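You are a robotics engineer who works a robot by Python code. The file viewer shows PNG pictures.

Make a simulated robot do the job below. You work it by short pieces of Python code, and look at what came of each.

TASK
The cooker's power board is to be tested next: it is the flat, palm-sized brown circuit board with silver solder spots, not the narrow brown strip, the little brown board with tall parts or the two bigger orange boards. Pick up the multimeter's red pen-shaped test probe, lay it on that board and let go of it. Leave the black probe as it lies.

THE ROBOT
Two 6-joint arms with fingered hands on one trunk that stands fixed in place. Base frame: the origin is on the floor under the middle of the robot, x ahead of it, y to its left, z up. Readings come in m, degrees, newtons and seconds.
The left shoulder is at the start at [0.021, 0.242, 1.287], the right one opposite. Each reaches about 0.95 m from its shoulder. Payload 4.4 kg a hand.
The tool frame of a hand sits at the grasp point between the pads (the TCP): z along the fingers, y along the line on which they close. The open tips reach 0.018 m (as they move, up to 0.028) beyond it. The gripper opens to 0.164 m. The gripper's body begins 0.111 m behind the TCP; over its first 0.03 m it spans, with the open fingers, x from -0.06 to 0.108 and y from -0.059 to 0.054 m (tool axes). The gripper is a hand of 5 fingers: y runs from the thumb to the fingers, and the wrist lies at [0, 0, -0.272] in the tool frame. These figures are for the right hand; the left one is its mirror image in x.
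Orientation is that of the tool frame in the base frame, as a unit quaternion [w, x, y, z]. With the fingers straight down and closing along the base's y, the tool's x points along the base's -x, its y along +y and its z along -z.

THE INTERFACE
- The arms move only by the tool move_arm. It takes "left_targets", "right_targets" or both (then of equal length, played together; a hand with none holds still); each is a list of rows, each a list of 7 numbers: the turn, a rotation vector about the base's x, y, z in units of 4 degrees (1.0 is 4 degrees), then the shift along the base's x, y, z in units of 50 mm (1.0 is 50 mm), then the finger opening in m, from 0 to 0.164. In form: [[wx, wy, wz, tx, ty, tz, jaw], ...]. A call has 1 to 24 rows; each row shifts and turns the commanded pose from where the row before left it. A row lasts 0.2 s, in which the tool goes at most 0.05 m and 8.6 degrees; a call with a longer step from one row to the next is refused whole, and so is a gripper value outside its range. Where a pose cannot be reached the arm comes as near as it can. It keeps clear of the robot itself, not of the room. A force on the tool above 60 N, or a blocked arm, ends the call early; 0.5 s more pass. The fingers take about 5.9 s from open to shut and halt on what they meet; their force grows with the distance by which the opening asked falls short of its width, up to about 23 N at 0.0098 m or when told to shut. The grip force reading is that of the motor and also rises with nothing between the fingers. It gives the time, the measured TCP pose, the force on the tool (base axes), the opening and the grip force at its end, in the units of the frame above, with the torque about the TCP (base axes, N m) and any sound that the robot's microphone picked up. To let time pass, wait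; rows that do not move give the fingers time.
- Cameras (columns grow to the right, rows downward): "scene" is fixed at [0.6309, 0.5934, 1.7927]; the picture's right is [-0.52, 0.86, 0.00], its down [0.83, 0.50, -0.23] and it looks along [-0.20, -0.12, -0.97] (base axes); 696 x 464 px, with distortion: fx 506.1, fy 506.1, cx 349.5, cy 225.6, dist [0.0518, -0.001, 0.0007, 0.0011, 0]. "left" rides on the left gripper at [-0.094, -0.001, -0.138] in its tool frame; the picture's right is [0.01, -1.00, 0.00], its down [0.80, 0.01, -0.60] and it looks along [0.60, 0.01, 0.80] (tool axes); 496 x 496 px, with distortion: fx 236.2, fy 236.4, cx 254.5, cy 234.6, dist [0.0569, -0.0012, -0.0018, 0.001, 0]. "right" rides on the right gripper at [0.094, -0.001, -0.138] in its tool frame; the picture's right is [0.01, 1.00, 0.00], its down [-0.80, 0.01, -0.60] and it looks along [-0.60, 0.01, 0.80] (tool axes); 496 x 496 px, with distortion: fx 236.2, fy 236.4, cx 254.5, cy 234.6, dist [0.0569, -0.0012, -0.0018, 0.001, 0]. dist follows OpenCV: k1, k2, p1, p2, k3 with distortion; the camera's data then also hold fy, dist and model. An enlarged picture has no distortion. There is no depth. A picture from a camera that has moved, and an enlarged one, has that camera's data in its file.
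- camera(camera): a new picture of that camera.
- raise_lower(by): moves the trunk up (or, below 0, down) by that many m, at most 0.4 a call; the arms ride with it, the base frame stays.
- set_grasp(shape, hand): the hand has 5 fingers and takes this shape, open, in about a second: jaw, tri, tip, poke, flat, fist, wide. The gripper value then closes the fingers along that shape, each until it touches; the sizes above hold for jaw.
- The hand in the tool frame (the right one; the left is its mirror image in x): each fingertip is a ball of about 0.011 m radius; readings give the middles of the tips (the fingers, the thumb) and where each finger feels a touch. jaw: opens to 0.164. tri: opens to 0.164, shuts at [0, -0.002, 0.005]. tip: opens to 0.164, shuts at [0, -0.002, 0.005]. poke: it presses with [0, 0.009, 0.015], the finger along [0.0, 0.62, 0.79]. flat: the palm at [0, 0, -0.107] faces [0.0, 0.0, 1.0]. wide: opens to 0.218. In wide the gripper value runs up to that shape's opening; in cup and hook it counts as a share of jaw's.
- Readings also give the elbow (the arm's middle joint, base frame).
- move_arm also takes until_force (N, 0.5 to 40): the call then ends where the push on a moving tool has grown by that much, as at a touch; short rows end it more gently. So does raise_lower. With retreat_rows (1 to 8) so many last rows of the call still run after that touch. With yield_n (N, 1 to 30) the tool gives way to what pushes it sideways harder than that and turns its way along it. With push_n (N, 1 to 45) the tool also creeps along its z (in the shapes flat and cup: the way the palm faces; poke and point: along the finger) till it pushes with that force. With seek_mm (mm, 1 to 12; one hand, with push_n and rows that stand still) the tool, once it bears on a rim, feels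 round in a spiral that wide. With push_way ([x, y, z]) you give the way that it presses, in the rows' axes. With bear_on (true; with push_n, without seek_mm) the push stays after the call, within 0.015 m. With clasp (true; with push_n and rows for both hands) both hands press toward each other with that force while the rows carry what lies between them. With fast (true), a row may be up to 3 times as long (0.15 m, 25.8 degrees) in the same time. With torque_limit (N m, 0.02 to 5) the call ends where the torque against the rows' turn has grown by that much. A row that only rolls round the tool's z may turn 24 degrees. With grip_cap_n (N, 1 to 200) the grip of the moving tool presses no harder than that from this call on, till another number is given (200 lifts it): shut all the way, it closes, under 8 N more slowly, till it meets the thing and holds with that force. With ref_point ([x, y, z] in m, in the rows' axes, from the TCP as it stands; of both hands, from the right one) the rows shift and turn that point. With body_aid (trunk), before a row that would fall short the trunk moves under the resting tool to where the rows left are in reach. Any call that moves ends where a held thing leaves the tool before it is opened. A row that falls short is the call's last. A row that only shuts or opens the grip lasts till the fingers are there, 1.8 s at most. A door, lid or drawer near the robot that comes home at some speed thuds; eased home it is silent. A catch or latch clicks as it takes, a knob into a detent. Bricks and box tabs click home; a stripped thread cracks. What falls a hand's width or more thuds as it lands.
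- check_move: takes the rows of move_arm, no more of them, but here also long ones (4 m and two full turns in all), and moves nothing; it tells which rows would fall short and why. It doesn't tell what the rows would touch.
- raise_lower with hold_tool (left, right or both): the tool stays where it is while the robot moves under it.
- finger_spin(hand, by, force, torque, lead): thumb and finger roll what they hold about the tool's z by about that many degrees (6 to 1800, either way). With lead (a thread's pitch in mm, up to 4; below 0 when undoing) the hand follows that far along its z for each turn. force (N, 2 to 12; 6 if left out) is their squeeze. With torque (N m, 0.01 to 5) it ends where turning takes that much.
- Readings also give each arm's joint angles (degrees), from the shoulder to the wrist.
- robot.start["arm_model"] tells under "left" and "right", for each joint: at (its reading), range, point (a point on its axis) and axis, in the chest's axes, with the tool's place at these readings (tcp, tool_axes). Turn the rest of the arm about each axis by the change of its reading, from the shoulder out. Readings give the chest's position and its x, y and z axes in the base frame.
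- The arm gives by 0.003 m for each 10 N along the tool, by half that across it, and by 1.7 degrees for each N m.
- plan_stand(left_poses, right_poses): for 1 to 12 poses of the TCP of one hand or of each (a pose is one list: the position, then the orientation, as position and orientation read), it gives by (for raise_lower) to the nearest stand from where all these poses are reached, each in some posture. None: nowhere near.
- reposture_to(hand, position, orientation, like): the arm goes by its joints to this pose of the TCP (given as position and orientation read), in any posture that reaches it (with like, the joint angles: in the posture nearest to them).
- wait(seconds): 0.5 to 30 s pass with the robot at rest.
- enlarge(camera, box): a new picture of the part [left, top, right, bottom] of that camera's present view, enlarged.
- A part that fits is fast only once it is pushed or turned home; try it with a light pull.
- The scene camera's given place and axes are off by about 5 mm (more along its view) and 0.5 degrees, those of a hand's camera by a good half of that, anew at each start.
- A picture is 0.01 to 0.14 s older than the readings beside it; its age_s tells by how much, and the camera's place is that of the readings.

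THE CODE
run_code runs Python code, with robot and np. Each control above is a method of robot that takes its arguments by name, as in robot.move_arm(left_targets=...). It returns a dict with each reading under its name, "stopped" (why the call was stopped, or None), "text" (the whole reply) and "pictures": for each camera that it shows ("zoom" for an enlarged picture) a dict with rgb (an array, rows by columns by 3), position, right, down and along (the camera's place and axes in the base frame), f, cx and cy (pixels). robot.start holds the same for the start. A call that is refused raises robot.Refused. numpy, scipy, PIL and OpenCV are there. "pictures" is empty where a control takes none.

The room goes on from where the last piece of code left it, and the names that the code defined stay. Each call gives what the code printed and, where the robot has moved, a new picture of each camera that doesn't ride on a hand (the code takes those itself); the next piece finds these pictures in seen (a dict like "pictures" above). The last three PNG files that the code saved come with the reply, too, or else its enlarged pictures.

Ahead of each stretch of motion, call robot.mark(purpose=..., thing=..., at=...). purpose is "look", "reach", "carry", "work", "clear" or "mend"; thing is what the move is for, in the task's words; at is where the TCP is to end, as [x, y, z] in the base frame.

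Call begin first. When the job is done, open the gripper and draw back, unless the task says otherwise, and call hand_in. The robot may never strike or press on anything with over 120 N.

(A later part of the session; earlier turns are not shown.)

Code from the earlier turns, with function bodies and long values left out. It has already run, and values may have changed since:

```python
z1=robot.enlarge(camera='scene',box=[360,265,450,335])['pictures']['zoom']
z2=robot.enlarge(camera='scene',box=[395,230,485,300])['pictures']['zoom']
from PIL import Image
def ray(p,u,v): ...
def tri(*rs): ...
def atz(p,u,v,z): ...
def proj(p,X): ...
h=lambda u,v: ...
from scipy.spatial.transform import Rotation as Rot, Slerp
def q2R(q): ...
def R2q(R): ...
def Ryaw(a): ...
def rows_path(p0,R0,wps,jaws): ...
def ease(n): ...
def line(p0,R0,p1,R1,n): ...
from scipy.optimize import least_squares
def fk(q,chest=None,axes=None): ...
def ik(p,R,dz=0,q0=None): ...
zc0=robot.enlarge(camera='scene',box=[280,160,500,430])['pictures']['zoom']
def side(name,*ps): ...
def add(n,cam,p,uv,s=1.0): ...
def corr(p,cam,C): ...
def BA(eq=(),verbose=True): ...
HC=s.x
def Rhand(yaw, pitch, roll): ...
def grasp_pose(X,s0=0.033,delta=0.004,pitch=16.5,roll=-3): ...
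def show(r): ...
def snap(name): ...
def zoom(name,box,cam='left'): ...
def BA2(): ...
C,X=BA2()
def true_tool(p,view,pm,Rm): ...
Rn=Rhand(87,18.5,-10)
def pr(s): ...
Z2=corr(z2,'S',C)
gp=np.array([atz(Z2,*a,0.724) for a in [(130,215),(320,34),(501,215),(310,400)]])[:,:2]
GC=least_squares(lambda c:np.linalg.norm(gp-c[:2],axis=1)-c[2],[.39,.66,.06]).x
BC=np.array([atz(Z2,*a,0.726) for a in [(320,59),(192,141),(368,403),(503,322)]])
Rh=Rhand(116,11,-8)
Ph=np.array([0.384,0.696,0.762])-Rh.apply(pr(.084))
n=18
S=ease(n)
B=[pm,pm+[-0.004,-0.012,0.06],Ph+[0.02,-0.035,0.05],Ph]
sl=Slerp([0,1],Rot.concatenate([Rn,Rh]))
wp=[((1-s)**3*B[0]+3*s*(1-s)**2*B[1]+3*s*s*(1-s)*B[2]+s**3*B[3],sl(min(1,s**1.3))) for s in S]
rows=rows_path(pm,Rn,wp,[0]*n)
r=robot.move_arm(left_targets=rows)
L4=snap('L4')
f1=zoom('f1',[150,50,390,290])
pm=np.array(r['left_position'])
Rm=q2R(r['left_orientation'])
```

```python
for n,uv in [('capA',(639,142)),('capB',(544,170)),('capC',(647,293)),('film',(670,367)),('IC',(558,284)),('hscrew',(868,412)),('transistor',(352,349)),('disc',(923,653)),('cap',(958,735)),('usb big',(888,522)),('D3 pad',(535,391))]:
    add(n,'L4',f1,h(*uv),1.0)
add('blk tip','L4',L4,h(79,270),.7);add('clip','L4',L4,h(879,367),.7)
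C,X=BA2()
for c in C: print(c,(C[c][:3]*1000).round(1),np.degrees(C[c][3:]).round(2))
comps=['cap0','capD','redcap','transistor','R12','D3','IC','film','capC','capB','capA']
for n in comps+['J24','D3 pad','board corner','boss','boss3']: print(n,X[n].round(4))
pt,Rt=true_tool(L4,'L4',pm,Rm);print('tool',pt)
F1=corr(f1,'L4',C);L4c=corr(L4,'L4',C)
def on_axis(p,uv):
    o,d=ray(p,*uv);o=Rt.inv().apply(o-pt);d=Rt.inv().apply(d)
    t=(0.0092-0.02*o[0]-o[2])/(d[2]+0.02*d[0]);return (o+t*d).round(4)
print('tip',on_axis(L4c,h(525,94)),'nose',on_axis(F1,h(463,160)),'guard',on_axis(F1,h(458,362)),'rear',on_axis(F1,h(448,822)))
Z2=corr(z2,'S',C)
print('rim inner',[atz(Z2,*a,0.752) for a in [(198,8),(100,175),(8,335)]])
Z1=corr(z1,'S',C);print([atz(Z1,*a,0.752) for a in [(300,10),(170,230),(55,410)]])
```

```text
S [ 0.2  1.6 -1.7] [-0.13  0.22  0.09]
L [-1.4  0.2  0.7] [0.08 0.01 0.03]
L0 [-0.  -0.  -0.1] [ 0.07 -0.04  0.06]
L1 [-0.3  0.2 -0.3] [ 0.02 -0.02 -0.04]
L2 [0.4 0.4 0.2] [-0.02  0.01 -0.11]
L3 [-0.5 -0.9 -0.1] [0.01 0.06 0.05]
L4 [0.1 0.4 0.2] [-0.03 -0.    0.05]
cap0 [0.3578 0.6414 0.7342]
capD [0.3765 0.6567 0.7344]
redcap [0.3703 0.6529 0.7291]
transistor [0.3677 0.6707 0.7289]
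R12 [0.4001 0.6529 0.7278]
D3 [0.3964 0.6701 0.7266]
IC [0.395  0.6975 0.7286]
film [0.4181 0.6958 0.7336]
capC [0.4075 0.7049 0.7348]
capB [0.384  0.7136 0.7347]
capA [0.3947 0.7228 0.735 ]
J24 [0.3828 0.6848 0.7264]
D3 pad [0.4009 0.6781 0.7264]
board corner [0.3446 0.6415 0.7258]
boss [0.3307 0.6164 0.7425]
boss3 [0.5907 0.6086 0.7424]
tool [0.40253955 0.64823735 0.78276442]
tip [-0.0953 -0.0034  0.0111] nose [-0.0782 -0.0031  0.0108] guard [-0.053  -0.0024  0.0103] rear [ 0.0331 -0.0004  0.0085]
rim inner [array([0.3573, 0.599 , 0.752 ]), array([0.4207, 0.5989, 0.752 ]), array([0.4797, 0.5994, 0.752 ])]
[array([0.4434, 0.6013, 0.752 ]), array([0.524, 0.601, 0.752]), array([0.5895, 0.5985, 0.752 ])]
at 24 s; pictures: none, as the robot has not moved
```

```python
TIP=np.array([-0.0953,-0.0034,0.0111]);GUARD=np.array([-0.053,-0.0024,0.0103]);REAR=np.array([0.0331,-0.0004,0.0085])
Rp=Rhand(79.5,13.6,-8);Pp=np.array([0.402,0.727,0.7272])-Rp.apply(TIP)
print(Pp,(Pp+Rp.apply([TIP,GUARD,REAR])).round(4),(Pp+Rp.apply(r['left_fingertips'])).round(4))
n=12;S=ease(n);sl=Slerp([0,1],Rot.concatenate([Rh,Rp]))
t0=pt+Rh.apply(TIP);t1=Pp+Rp.apply(TIP)+[0,0,0.006]
wp=[]
for s in S:
    a=1-(1-s)**1.6;R=sl(min(a,1));t=t0+(t1-t0)*np.array([a,a,s**1.8]);wp.append((t-R.apply(TIP),R))
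    print(t.round(3),round(np.linalg.norm(t[:2]-HC[:2])-HC[2],4),(wp[-1][0]+R.apply(r['left_fingertips']))[:,2].round(3))
rows=rows_path(pt,Rh,wp,[0]*n)
print(robot.check_move(left_targets=rows)['text'].split('\n')[0],np.abs(np.array(rows)).max(0))
robot.mark(purpose='carry',thing='red test probe onto the brown power board',at=[float(v) for v in Pp])
r=robot.move_arm(left_targets=rows);show(r)
L5=snap('L5');g1=zoom('g1',[160,40,360,240]);s8=zoom('s8',[370,200,490,310],'scene')
pm=np.array(r['left_position']);Rm=q2R(r['left_orientation'])
print((pm+Rm.apply([TIP,GUARD,REAR])).round(4))
```

```text
[0.38381963 0.63890603 0.76075274] [[0.402  0.727  0.7272]
 [0.3937 0.687  0.7381]
 [0.3768 0.6055 0.7603]] [[0.3789 0.6817 0.7451]
 [0.3732 0.6534 0.7524]
 [0.3686 0.6264 0.7588]
 [0.3634 0.5987 0.7661]
 [0.3984 0.6341 0.7557]]
[0.365 0.731 0.753] 0.0288 [0.769 0.775 0.78  0.786 0.778]
[0.369 0.731 0.753] 0.0267 [0.769 0.775 0.78  0.787 0.778]
[0.373 0.73  0.753] 0.0237 [0.769 0.775 0.781 0.787 0.778]
[0.379 0.73  0.752] 0.0204 [0.768 0.775 0.78  0.787 0.777]
[0.384 0.729 0.75 ] 0.0171 [0.767 0.773 0.779 0.786 0.776]
[0.39  0.728 0.748] 0.0141 [0.765 0.772 0.778 0.785 0.775]
[0.394 0.728 0.745] 0.0117 [0.762 0.769 0.775 0.782 0.772]
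[0.398 0.727 0.742] 0.0099 [0.759 0.766 0.773 0.78  0.77 ]
[0.4   0.727 0.739] 0.0088 [0.756 0.764 0.77  0.777 0.767]
[0.401 0.727 0.736] 0.0081 [0.754 0.761 0.767 0.775 0.764]
[0.402 0.727 0.734] 0.0079 [0.752 0.759 0.765 0.773 0.762]
[0.402 0.727 0.733] 0.0079 [0.751 0.758 0.765 0.772 0.762]
every row is in reach [0.09738182 0.01325308 1.35624862 0.05797135 0.05161979 0.05683089
 0.        ]
time: 26.9
left_position: [0.3828, 0.6389, 0.7672]
left_orientation: [-0.123, -0.629, 0.767, -0.029]
left_wrist_force: [0.0, -0.6, -0.4]
left_ft_torque: [-0.01, -0.03, 0.01]
left_grip_width: 0.0026
left_grasp_force: 11.9
left_shape: tri
left_fingertips: [[-0.0437, 0.0117, 0.0072], [-0.0139, 0.0122, 0.007], [0.0142, 0.0118, 0.0072], [0.0433, 0.0119, 0.0067], [0.0008, -0.0158, 0.0032]]
left_touch: [[-0.0418, 0.0019, 0.0088], [-0.0138, 0.0033, 0.0089], [0.0143, 0.0044, 0.0088], -, [0.0004, -0.0048, 0.0082]]
left_joint angles: [12.9, 73.5, 0.0, 70.7, -99.3, 103.7, -24.8]
left_elbow: [0.111, 0.5768, 1.0297]
left joints allow a turn about the tool's z of: [140.0, -190.0]
[[0.4014 0.7273 0.7346]
 [0.393  0.6871 0.745 ]
 [0.376  0.6054 0.7664]]
at 27 s; pictures: scene, L5.png, g1.png, s8.png
```

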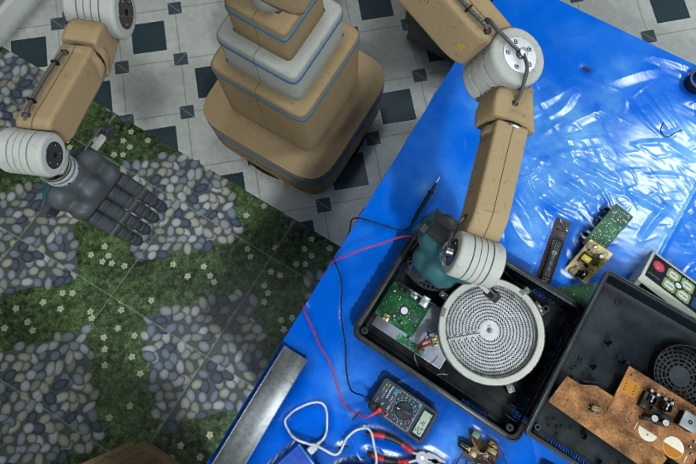

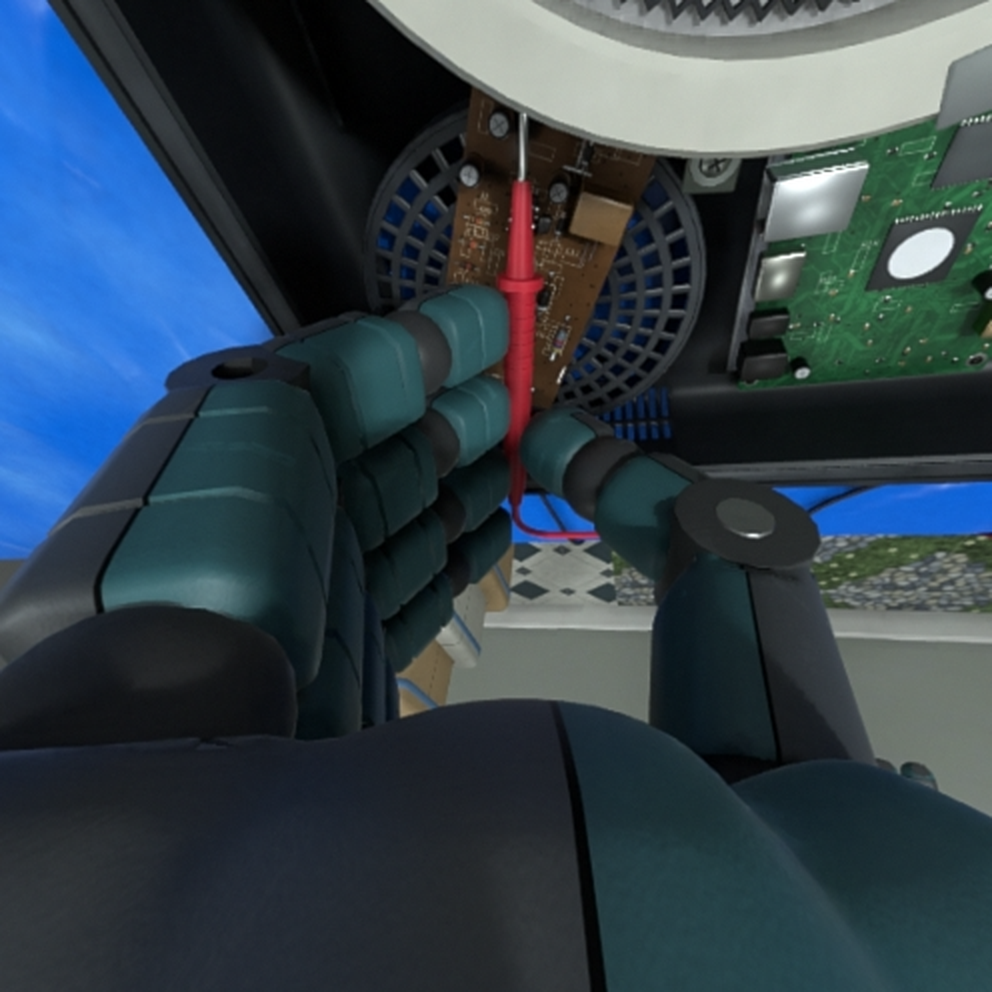

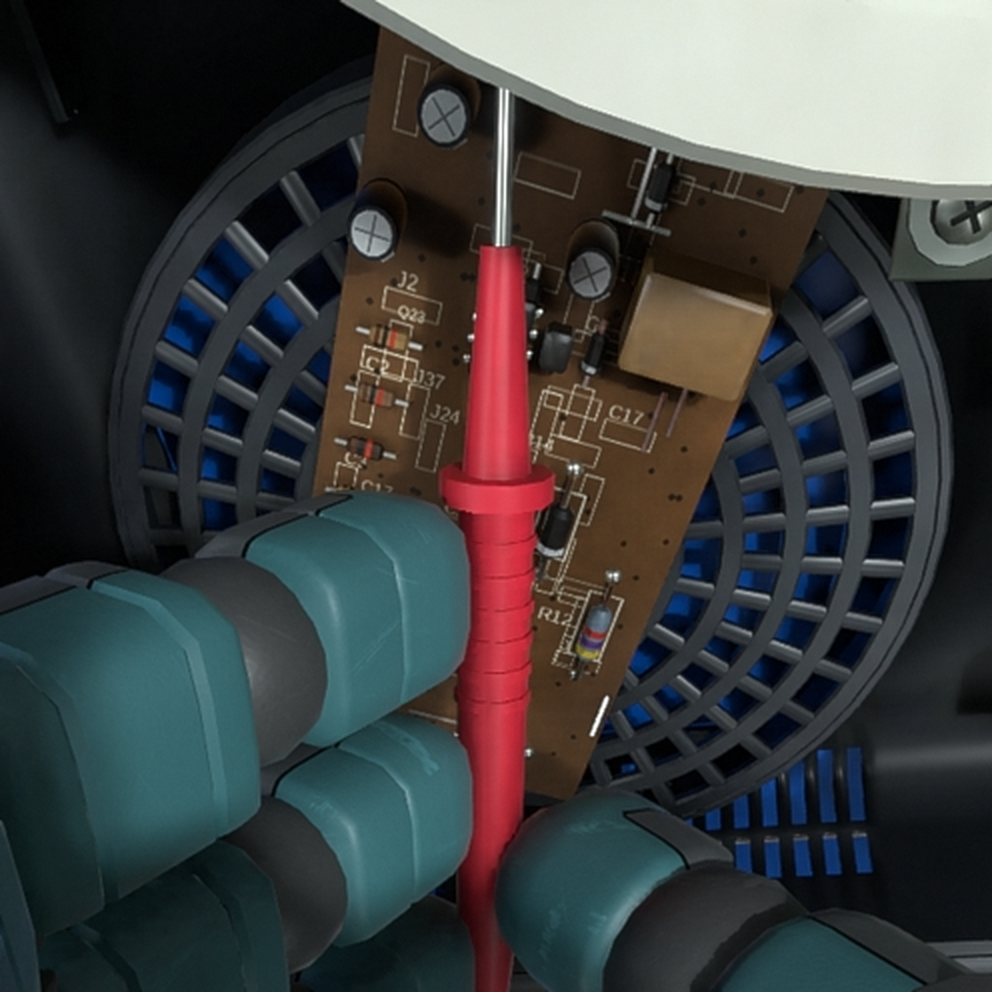

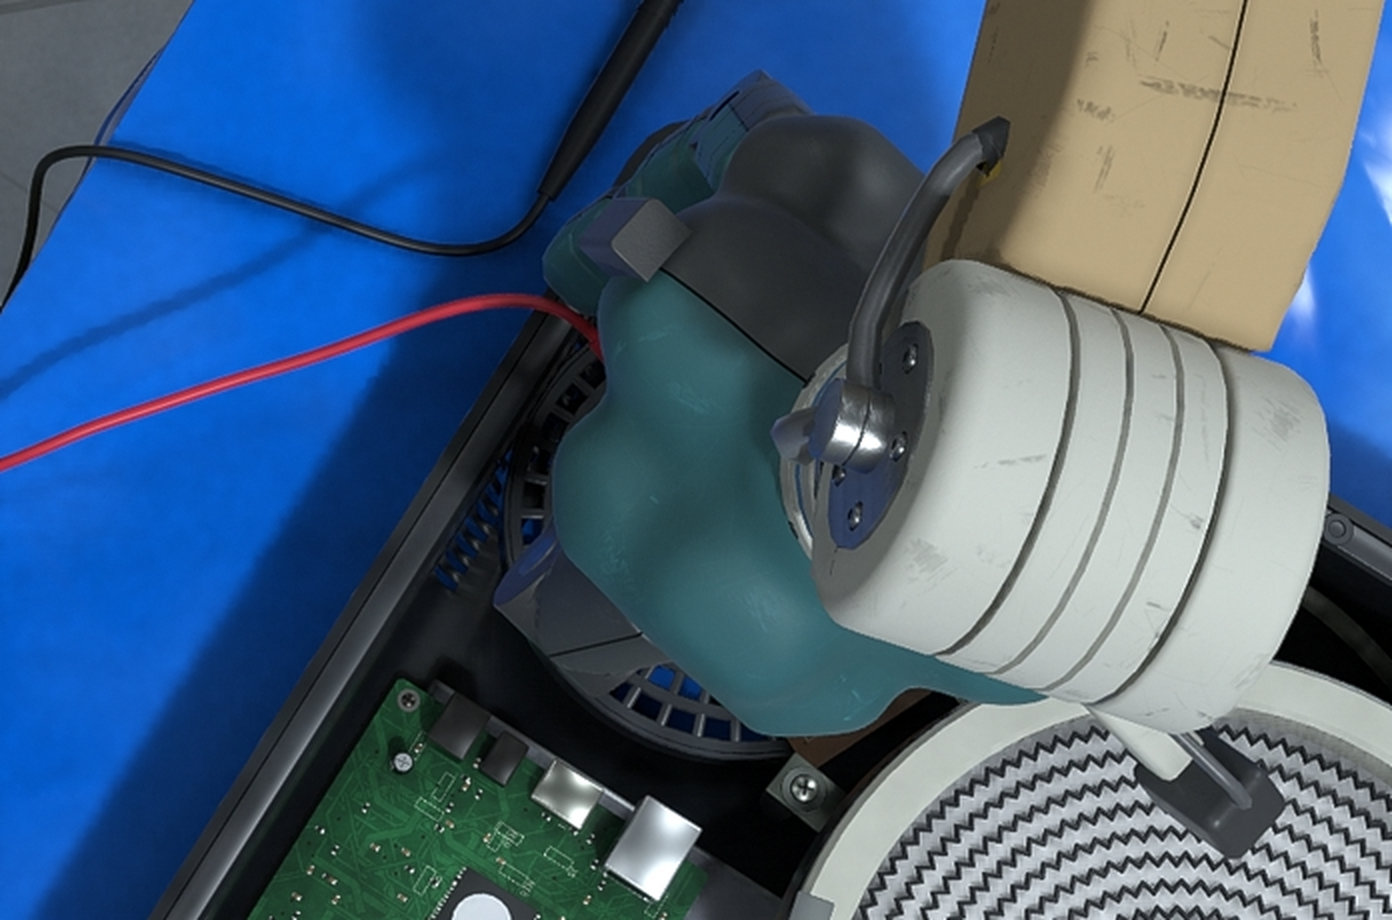

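```python
Rq=Rhand(79.5,12.8,-8)
t1=pm+Rp.apply(TIP)+[0.001,0.003,-0.0075];Pq=t1-Rq.apply(TIP);print(Pq-pm)
n=5
r=robot.move_arm(left_targets=rows_path(pm,Rp,line(pm,Rp,Pq,Rq,n),[0]*n),until_force=2.5);show(r)
g2=zoom('g2',[160,40,360,240])
pm=np.array(r['left_position']);Rm=q2R(r['left_orientation'])
print((pm+Rm.apply([TIP,GUARD,REAR])).round(4),(pm+Rm.apply(r['left_fingertips'])).round(4))
```

```text
[ 0.00091623  0.00254799 -0.00875892]
time: 28.5
left_position: [0.3835, 0.6408, 0.7601]
left_orientation: [-0.121, -0.628, 0.768, -0.025]
left_wrist_force: [-0.5, 1.3, 0.3]
left_ft_torque: [-0.05, 0.01, 0.01]
left_grip_width: 0.0026
left_grasp_force: 12.1
left_shape: tri
left_fingertips: [[-0.0437, 0.0117, 0.0072], [-0.0139, 0.0122, 0.007], [0.0142, 0.0118, 0.0072], [0.0433, 0.0119, 0.0067], [0.0008, -0.0158, 0.0032]]
left_touch: [[-0.0424, 0.0021, 0.0097], [-0.0139, 0.0033, 0.0099], [0.0143, 0.0042, 0.009], [0.0362, 0.013, 0.0197], [-0.0001, -0.0048, 0.0079]]
left_joint angles: [13.1, 72.6, 0.0, 70.2, -100.7, 103.5, -25.2]
left_elbow: [0.1099, 0.5752, 1.0272]
left joints allow a turn about the tool's z of: [140.0, -190.0]
stopped in row 5 (left hand): the force on the tool changed by as much as was asked; the commanded pose now lies on the row's line, as far along as the tool got
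[[0.4024 0.7294 0.7282]
 [0.3939 0.6892 0.7383]
 [0.3766 0.6074 0.759 ]] [[0.379  0.6838 0.745 ]
 [0.3731 0.6554 0.7517]
 [0.3683 0.6283 0.7575]
 [0.363  0.6005 0.7644]
 [0.3982 0.6361 0.7554]]
at 29 s; pictures: scene, g2.png
```

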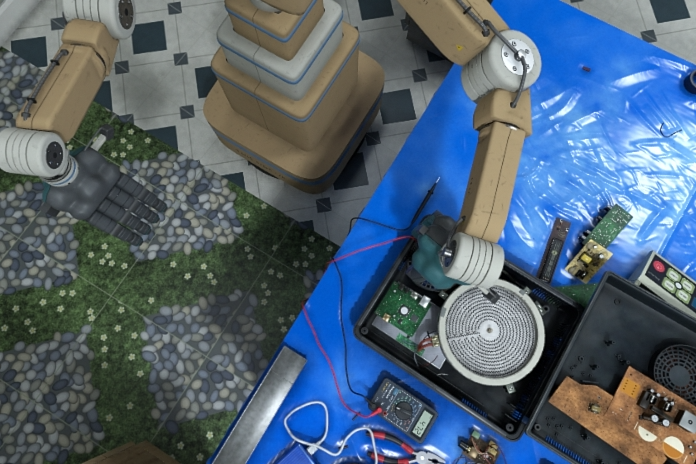

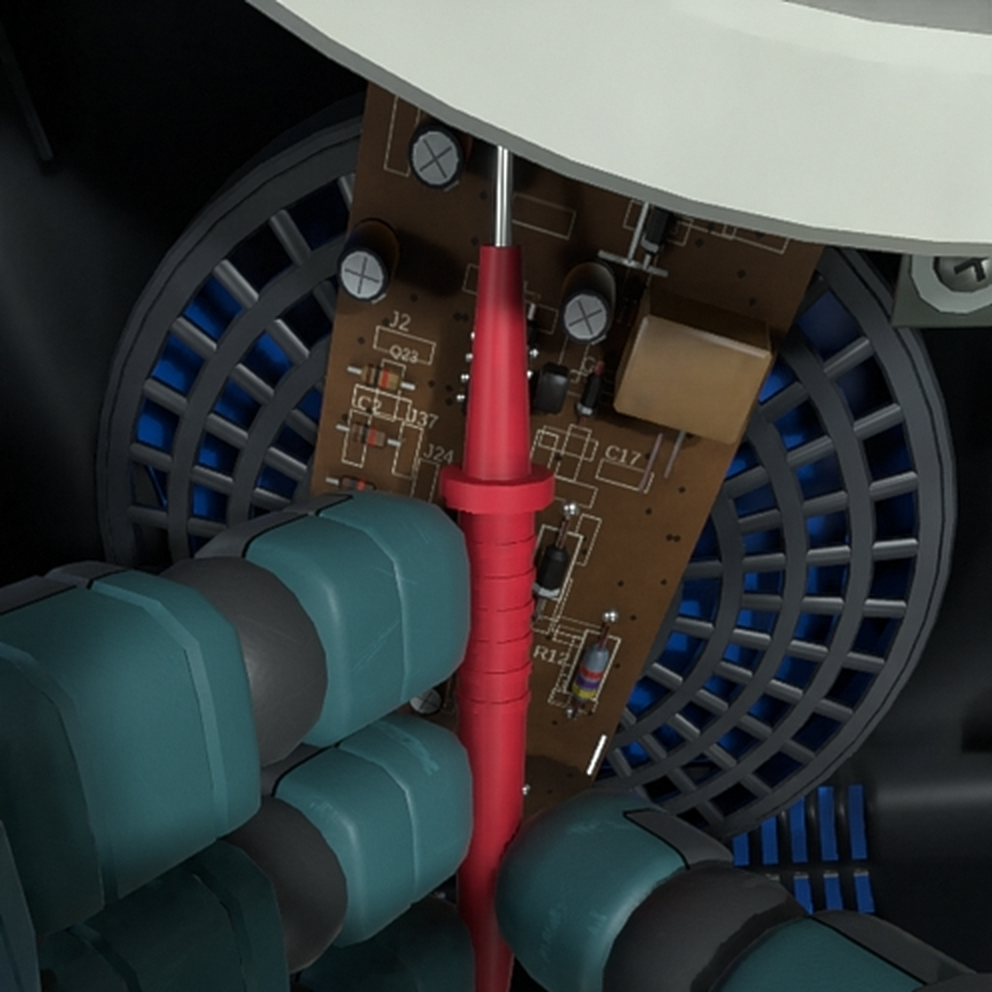

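```python
robot.mark(purpose='clear',thing='red test probe',at=[0.36,0.66,0.88])
r=robot.move_arm(left_targets=[[0,0,0,0,0,0,j] for j in (0.013,0.017,0.021,0.025,0.025)]);show(r)
g3=zoom('g3',[150,60,370,280]);s9=zoom('s9',[370,200,490,310],'scene')
```

```text
time: 31.5
left_position: [0.3835, 0.6407, 0.7598]
left_orientation: [-0.12, -0.629, 0.767, -0.025]
left_wrist_force: [0.2, -0.5, -0.2]
left_mean force: [-0.02, 0.16, 0.16]
left_ft_torque: [-0.01, -0.02, 0.02]
left_grip_width: 0.0214
left_grasp_force: 0.1
left_shape: tri
left_fingertips: [[-0.0432, 0.0229, 0.0076], [-0.0138, 0.0231, 0.0068], [0.0138, 0.0226, 0.0065], [0.043, 0.0232, 0.0068], [0.0005, -0.0258, 0.0042]]
left_joint angles: [13.0, 72.6, 0.0, 70.4, -100.7, 103.3, -25.1]
left_elbow: [0.109, 0.5763, 1.0265]
left joints allow a turn about the tool's z of: [140.0, -190.0]
at 32 s; pictures: scene, g3.png, s9.png
```

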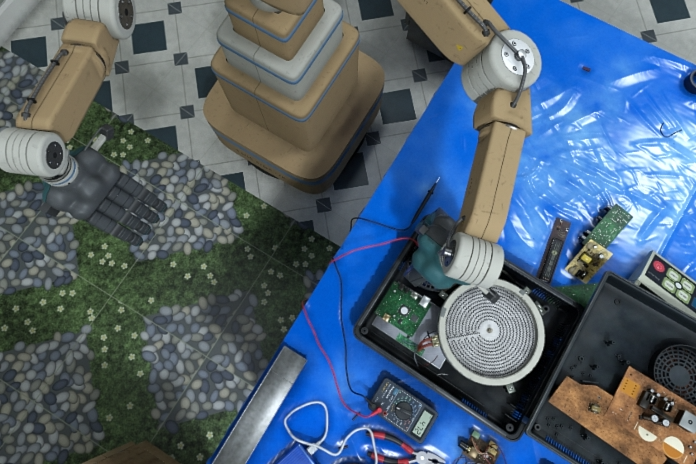

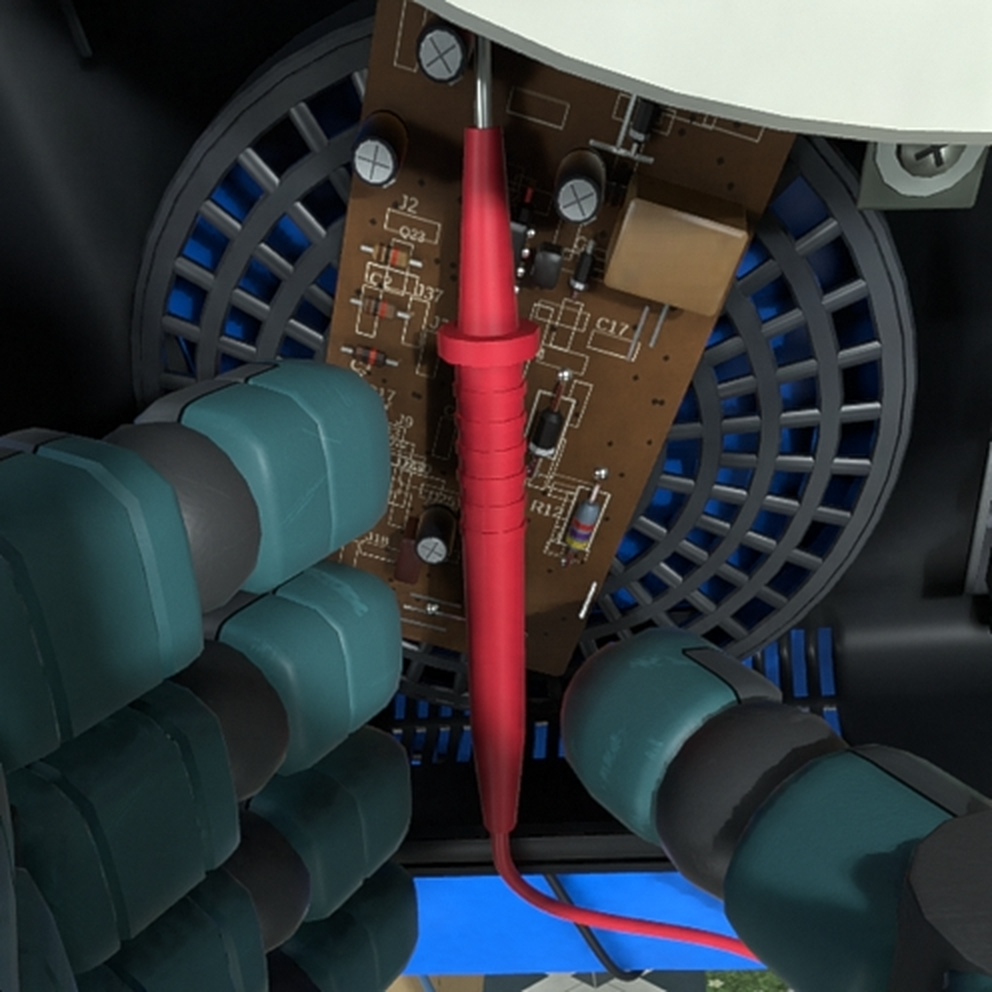

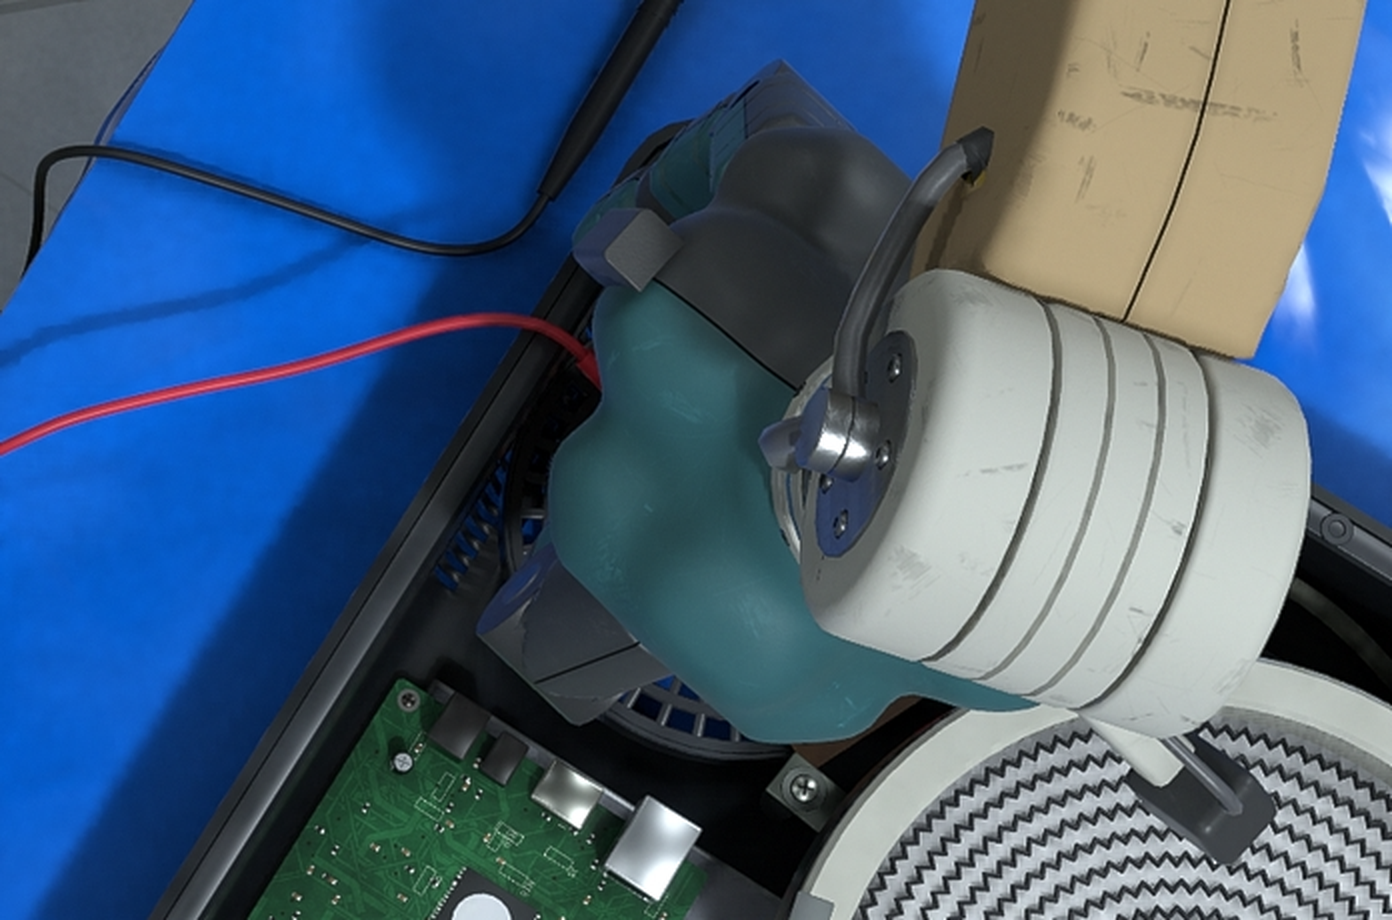

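```python
for n,uv in [('capA',(441,53)),('capB',(375,160)),('capC',(577,198)),('hscrew',(932,155)),('D3 pad',(565,376)),('capD',(431,548)),('R12',(583,525)),('D3',(547,432))]:
    add(n,'L6',g3,h(*uv),1.0)
C,X=BA2()
G3=corr(g3,'L6',C);S9=corr(s9,'S',C)
rear,e=tri(ray(G3,*h(498,824)),ray(S9,*h(583,356)));print('rear',rear,e)
def at_dist(p,uv,Q,L):
    o,d=ray(p,*uv);b=d@(o-Q);c=(o-Q)@(o-Q)-L*L;D=np.sqrt(max(b*b-c,0));return (o+(-b-D)*d).round(4)
print('guard',at_dist(G3,h(488,340),rear,0.0861),'nose',at_dist(G3,h(483,128),rear,0.1113))
print(X['J24'],X['IC'])
```

```text
rear [0.3796 0.6095 0.7536] [0.0, 0.0]
guard [0.3945 0.6936 0.7429] nose [0.3997 0.7188 0.7474]
[0.38261313 0.68481644 0.72631479] [0.39488521 0.69753907 0.72840473]
at 32 s; pictures: none, as the robot has not moved
```

```python
pm=np.array(r['left_position']);Pe=np.array([0.31,0.70,0.90]);Re=Rhand(79.5,0,0)
robot.mark(purpose='clear',thing='red test probe',at=[float(v) for v in Pe])
n=14;S=ease(n);B=[pm,pm+[0,0.003,0.08],Pe+[0.03,-0.025,-0.015],Pe];sl=Slerp([0,1],Rot.concatenate([Rq,Re]))
wp=[((1-s)**3*B[0]+3*s*(1-s)**2*B[1]+3*s*s*(1-s)*B[2]+s**3*B[3],sl(min(1,s**1.5))) for s in S]
r=robot.move_arm(left_targets=rows_path(pm,Rq,wp,[0.025]*2+list(np.linspace(0.03,0.09,n-2))));show(r)
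t1=zoom('t1',[390,225,490,305],'scene');t2=zoom('t2',[280,160,500,430],'scene');L7=snap('L7')
```

```text
time: 34.0
left_position: [0.3488, 0.6728, 0.8681]
left_orientation: [-0.064, -0.634, 0.771, -0.014]
left_wrist_force: [0.3, -0.6, -0.2]
left_ft_torque: [0.01, -0.01, -0.01]
left_grip_width: 0.0616
left_grasp_force: 0.0
left_shape: tri
left_fingertips: [[-0.0431, 0.0424, 0.0058], [-0.0136, 0.0415, 0.006], [0.0141, 0.0417, 0.0056], [0.0425, 0.042, 0.0055], [-0.0002, -0.0456, 0.0042]]
left_joint angles: [-20.3, 110.5, 0.0, 79.2, -59.9, 77.0, -29.2]
left_elbow: [0.073, 0.5797, 1.2366]
left hand out of reach, approached as far as the arm can: row 9 (row 9: the arm can't take that pose from this posture; short by 0.016 m and 2.0 degrees)
left joints allow a turn about the tool's z of: [140.0, -200.0]
at 34 s; pictures: scene, t1.png, t2.png, L7.png
```

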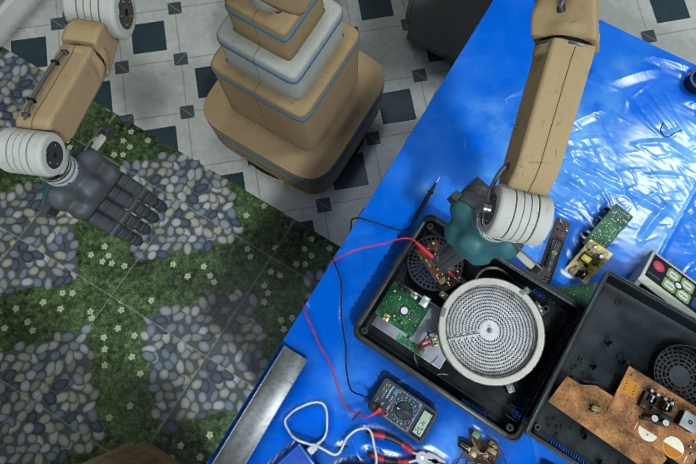

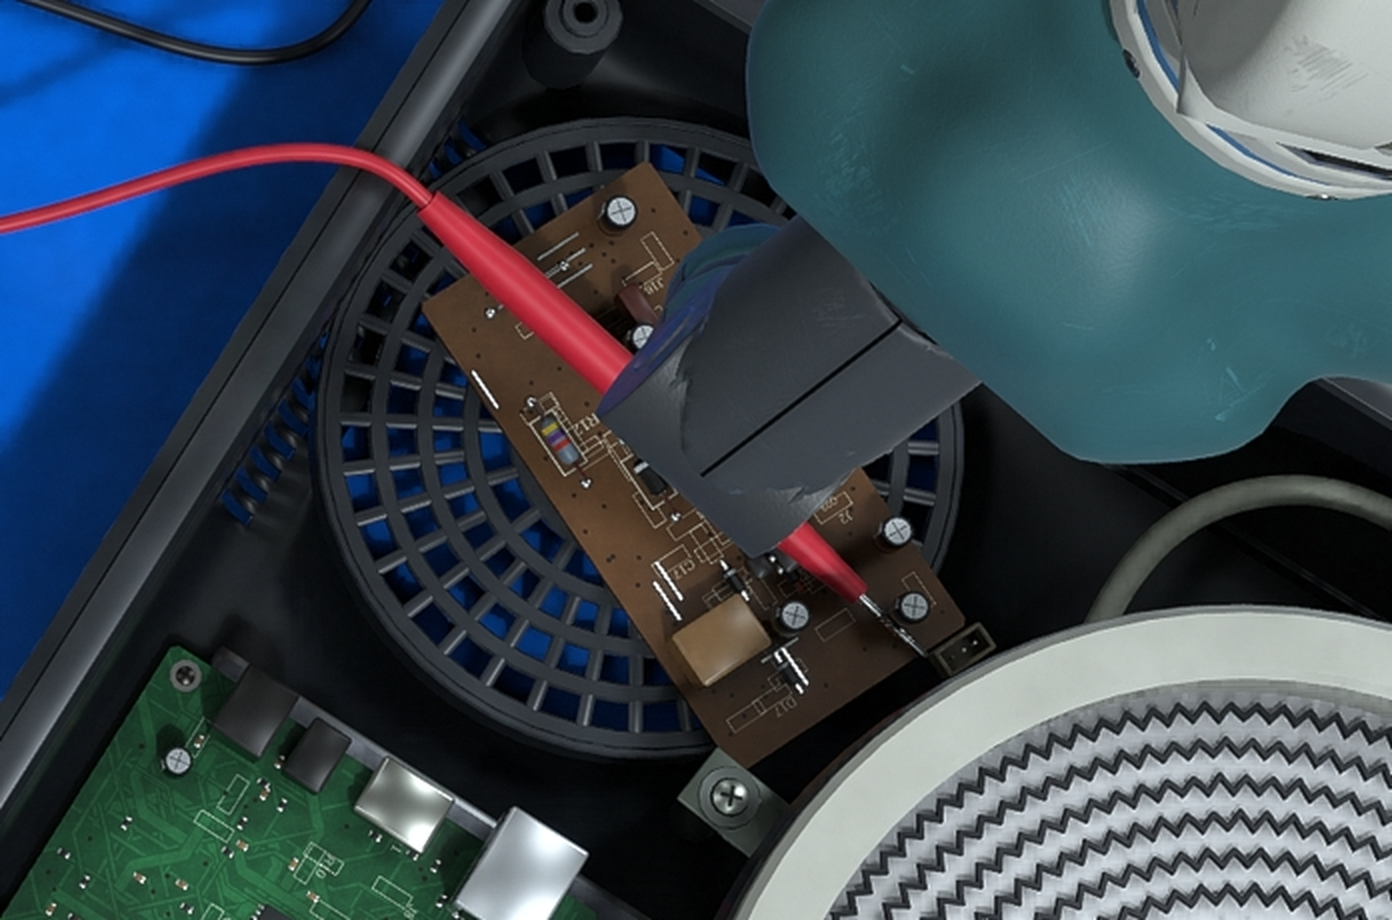

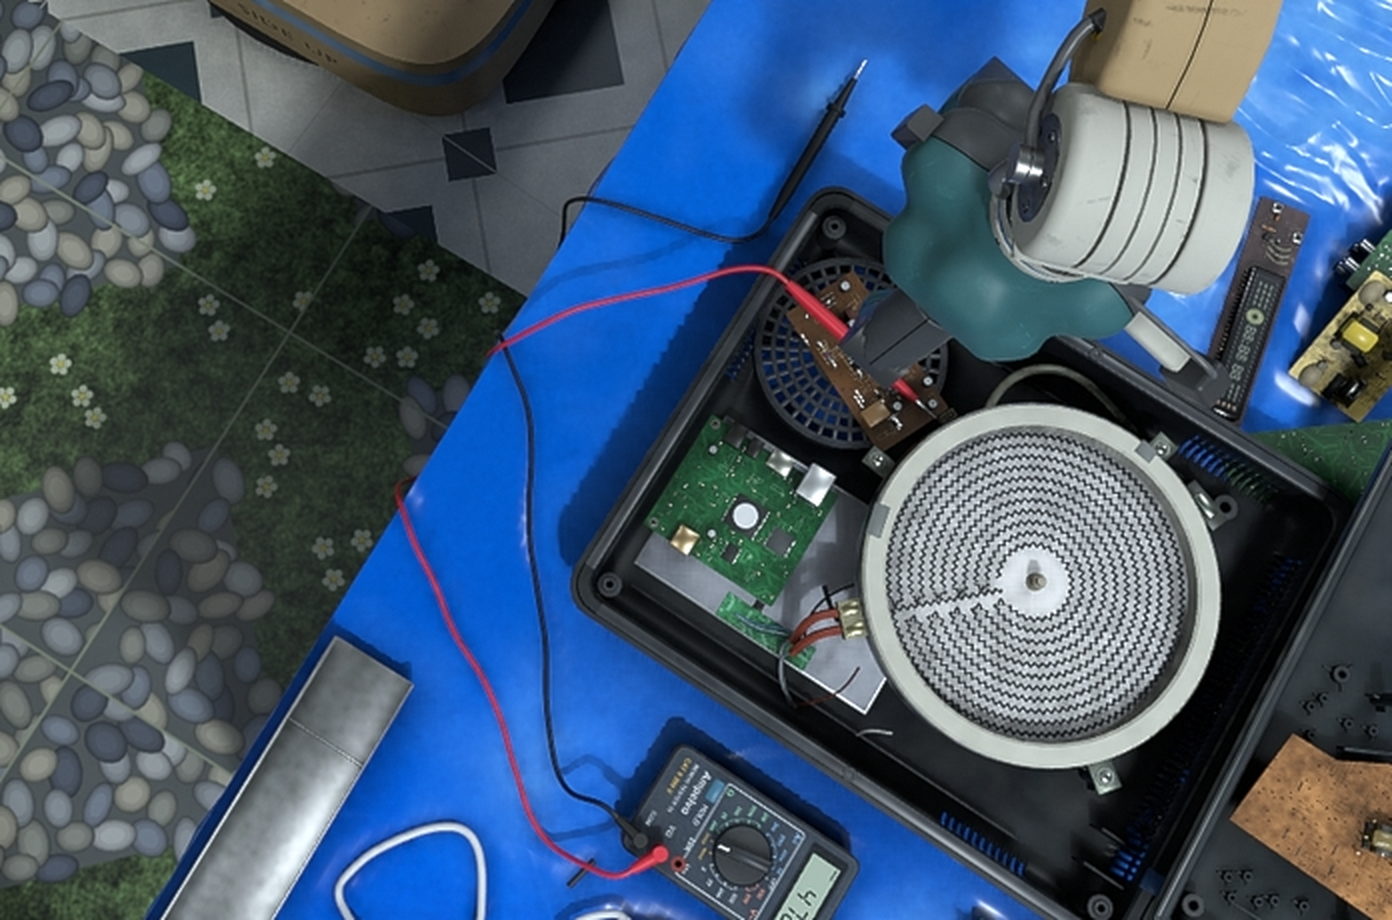

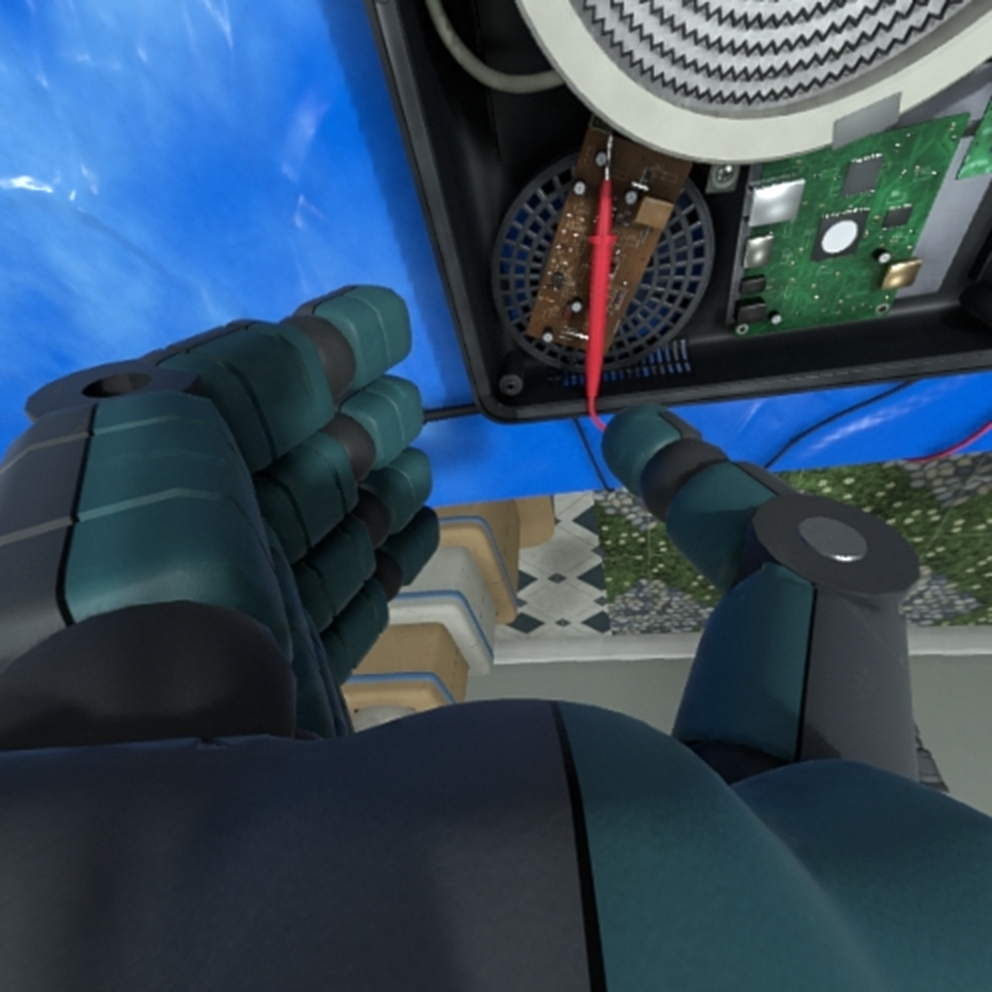

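```python
u1=zoom('u1',[225,55,385,215])
T1=corr(t1,'S',C);U1=corr(u1,'L7',C)
print('rear',tri(ray(G3,*h(498,824)),ray(T1,*h(428,203))))
print('nose',tri(ray(G3,*h(483,126)),ray(T1,*h(858,592))))
print('tip',atz(T1,*h(926,658),0.726))
```

```text
rear (array([0.3797, 0.6099, 0.754 ]), [0.0001, 0.0001])
nose (array([0.3966, 0.7136, 0.73  ]), [0.0001, 0.0001])
tip [0.3998 0.7305 0.726 ]
at 34 s; pictures: u1.png
```

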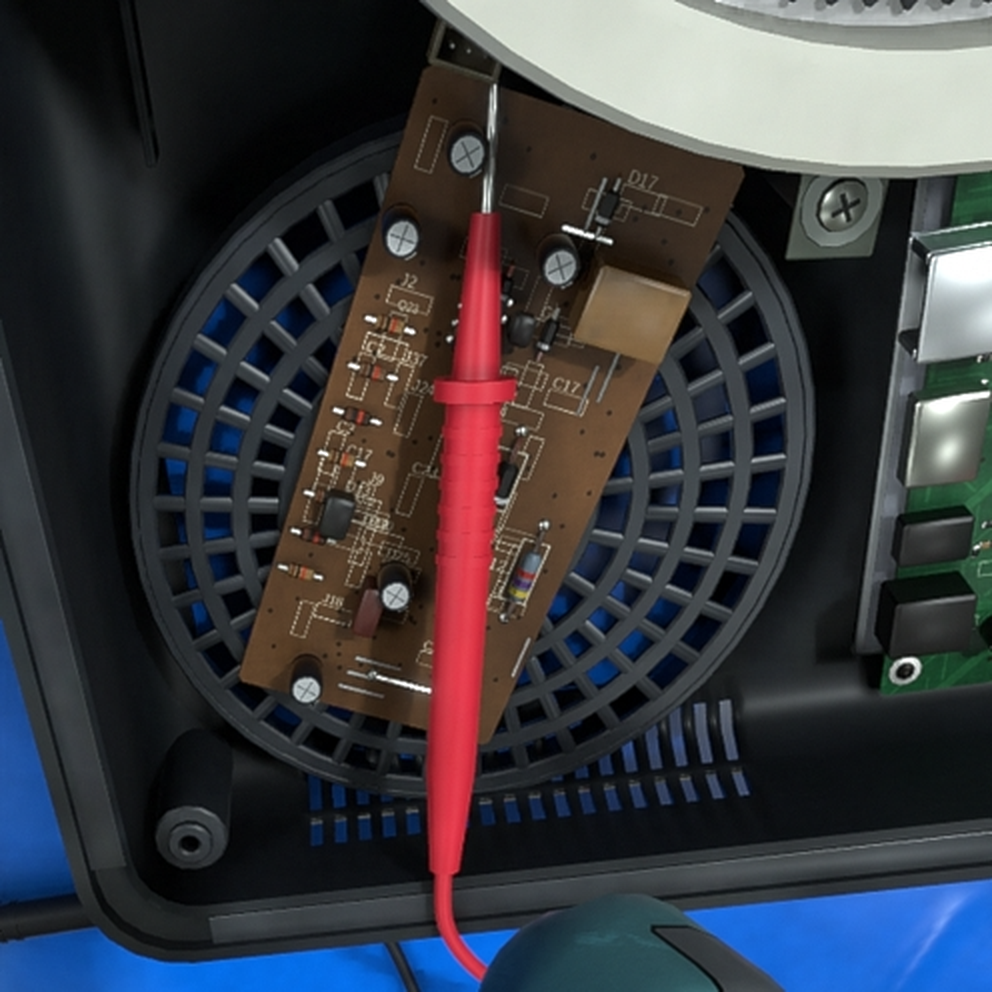

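```python
r=robot.wait(seconds=3);show(r)
t3=zoom('t3',[390,225,490,305],'scene');t4=robot.enlarge(camera='scene',box=[280,160,500,430])['pictures']['zoom'];u2=zoom('u2',[225,55,385,215])
def redc(p):
    a=p['rgb'].astype(int);m=(a[...,0]>140)&(a[...,0]>2.2*a[...,1]);m[:,:215]=0;return np.argwhere(m).mean(0).round(2),m.sum()
print(redc(t1),redc(t3))
Image.fromarray(((zc0['rgb'].astype(int)+t4['rgb'])//2).astype(np.uint8)).resize((1392,920),Image.LANCZOS).save('blend.png')
```

```text
time: 37.0
left_position: [0.3491, 0.6723, 0.868]
left_orientation: [-0.064, -0.635, 0.77, -0.015]
left_wrist_force: [0.1, -1.0, -0.4]
left_mean force: [0.08, 0.13, -0.09]
left_ft_torque: [0.04, -0.02, -0.01]
left_grip_width: 0.0618
left_grasp_force: 0.1
left_shape: tri
left_fingertips: [[-0.0431, 0.0424, 0.0058], [-0.0136, 0.0415, 0.006], [0.0141, 0.0417, 0.0056], [0.0425, 0.042, 0.0055], [-0.0002, -0.0456, 0.0042]]
left_joint angles: [-20.1, 110.4, 0.0, 79.4, -60.2, 77.1, -28.9]
left_elbow: [0.0713, 0.5775, 1.2373]
(array([163.12, 282.16]), np.int64(2927)) (array([163.77, 282.92]), np.int64(2912))
at 37 s; pictures: scene, t3.png, u2.png, blend.png
```

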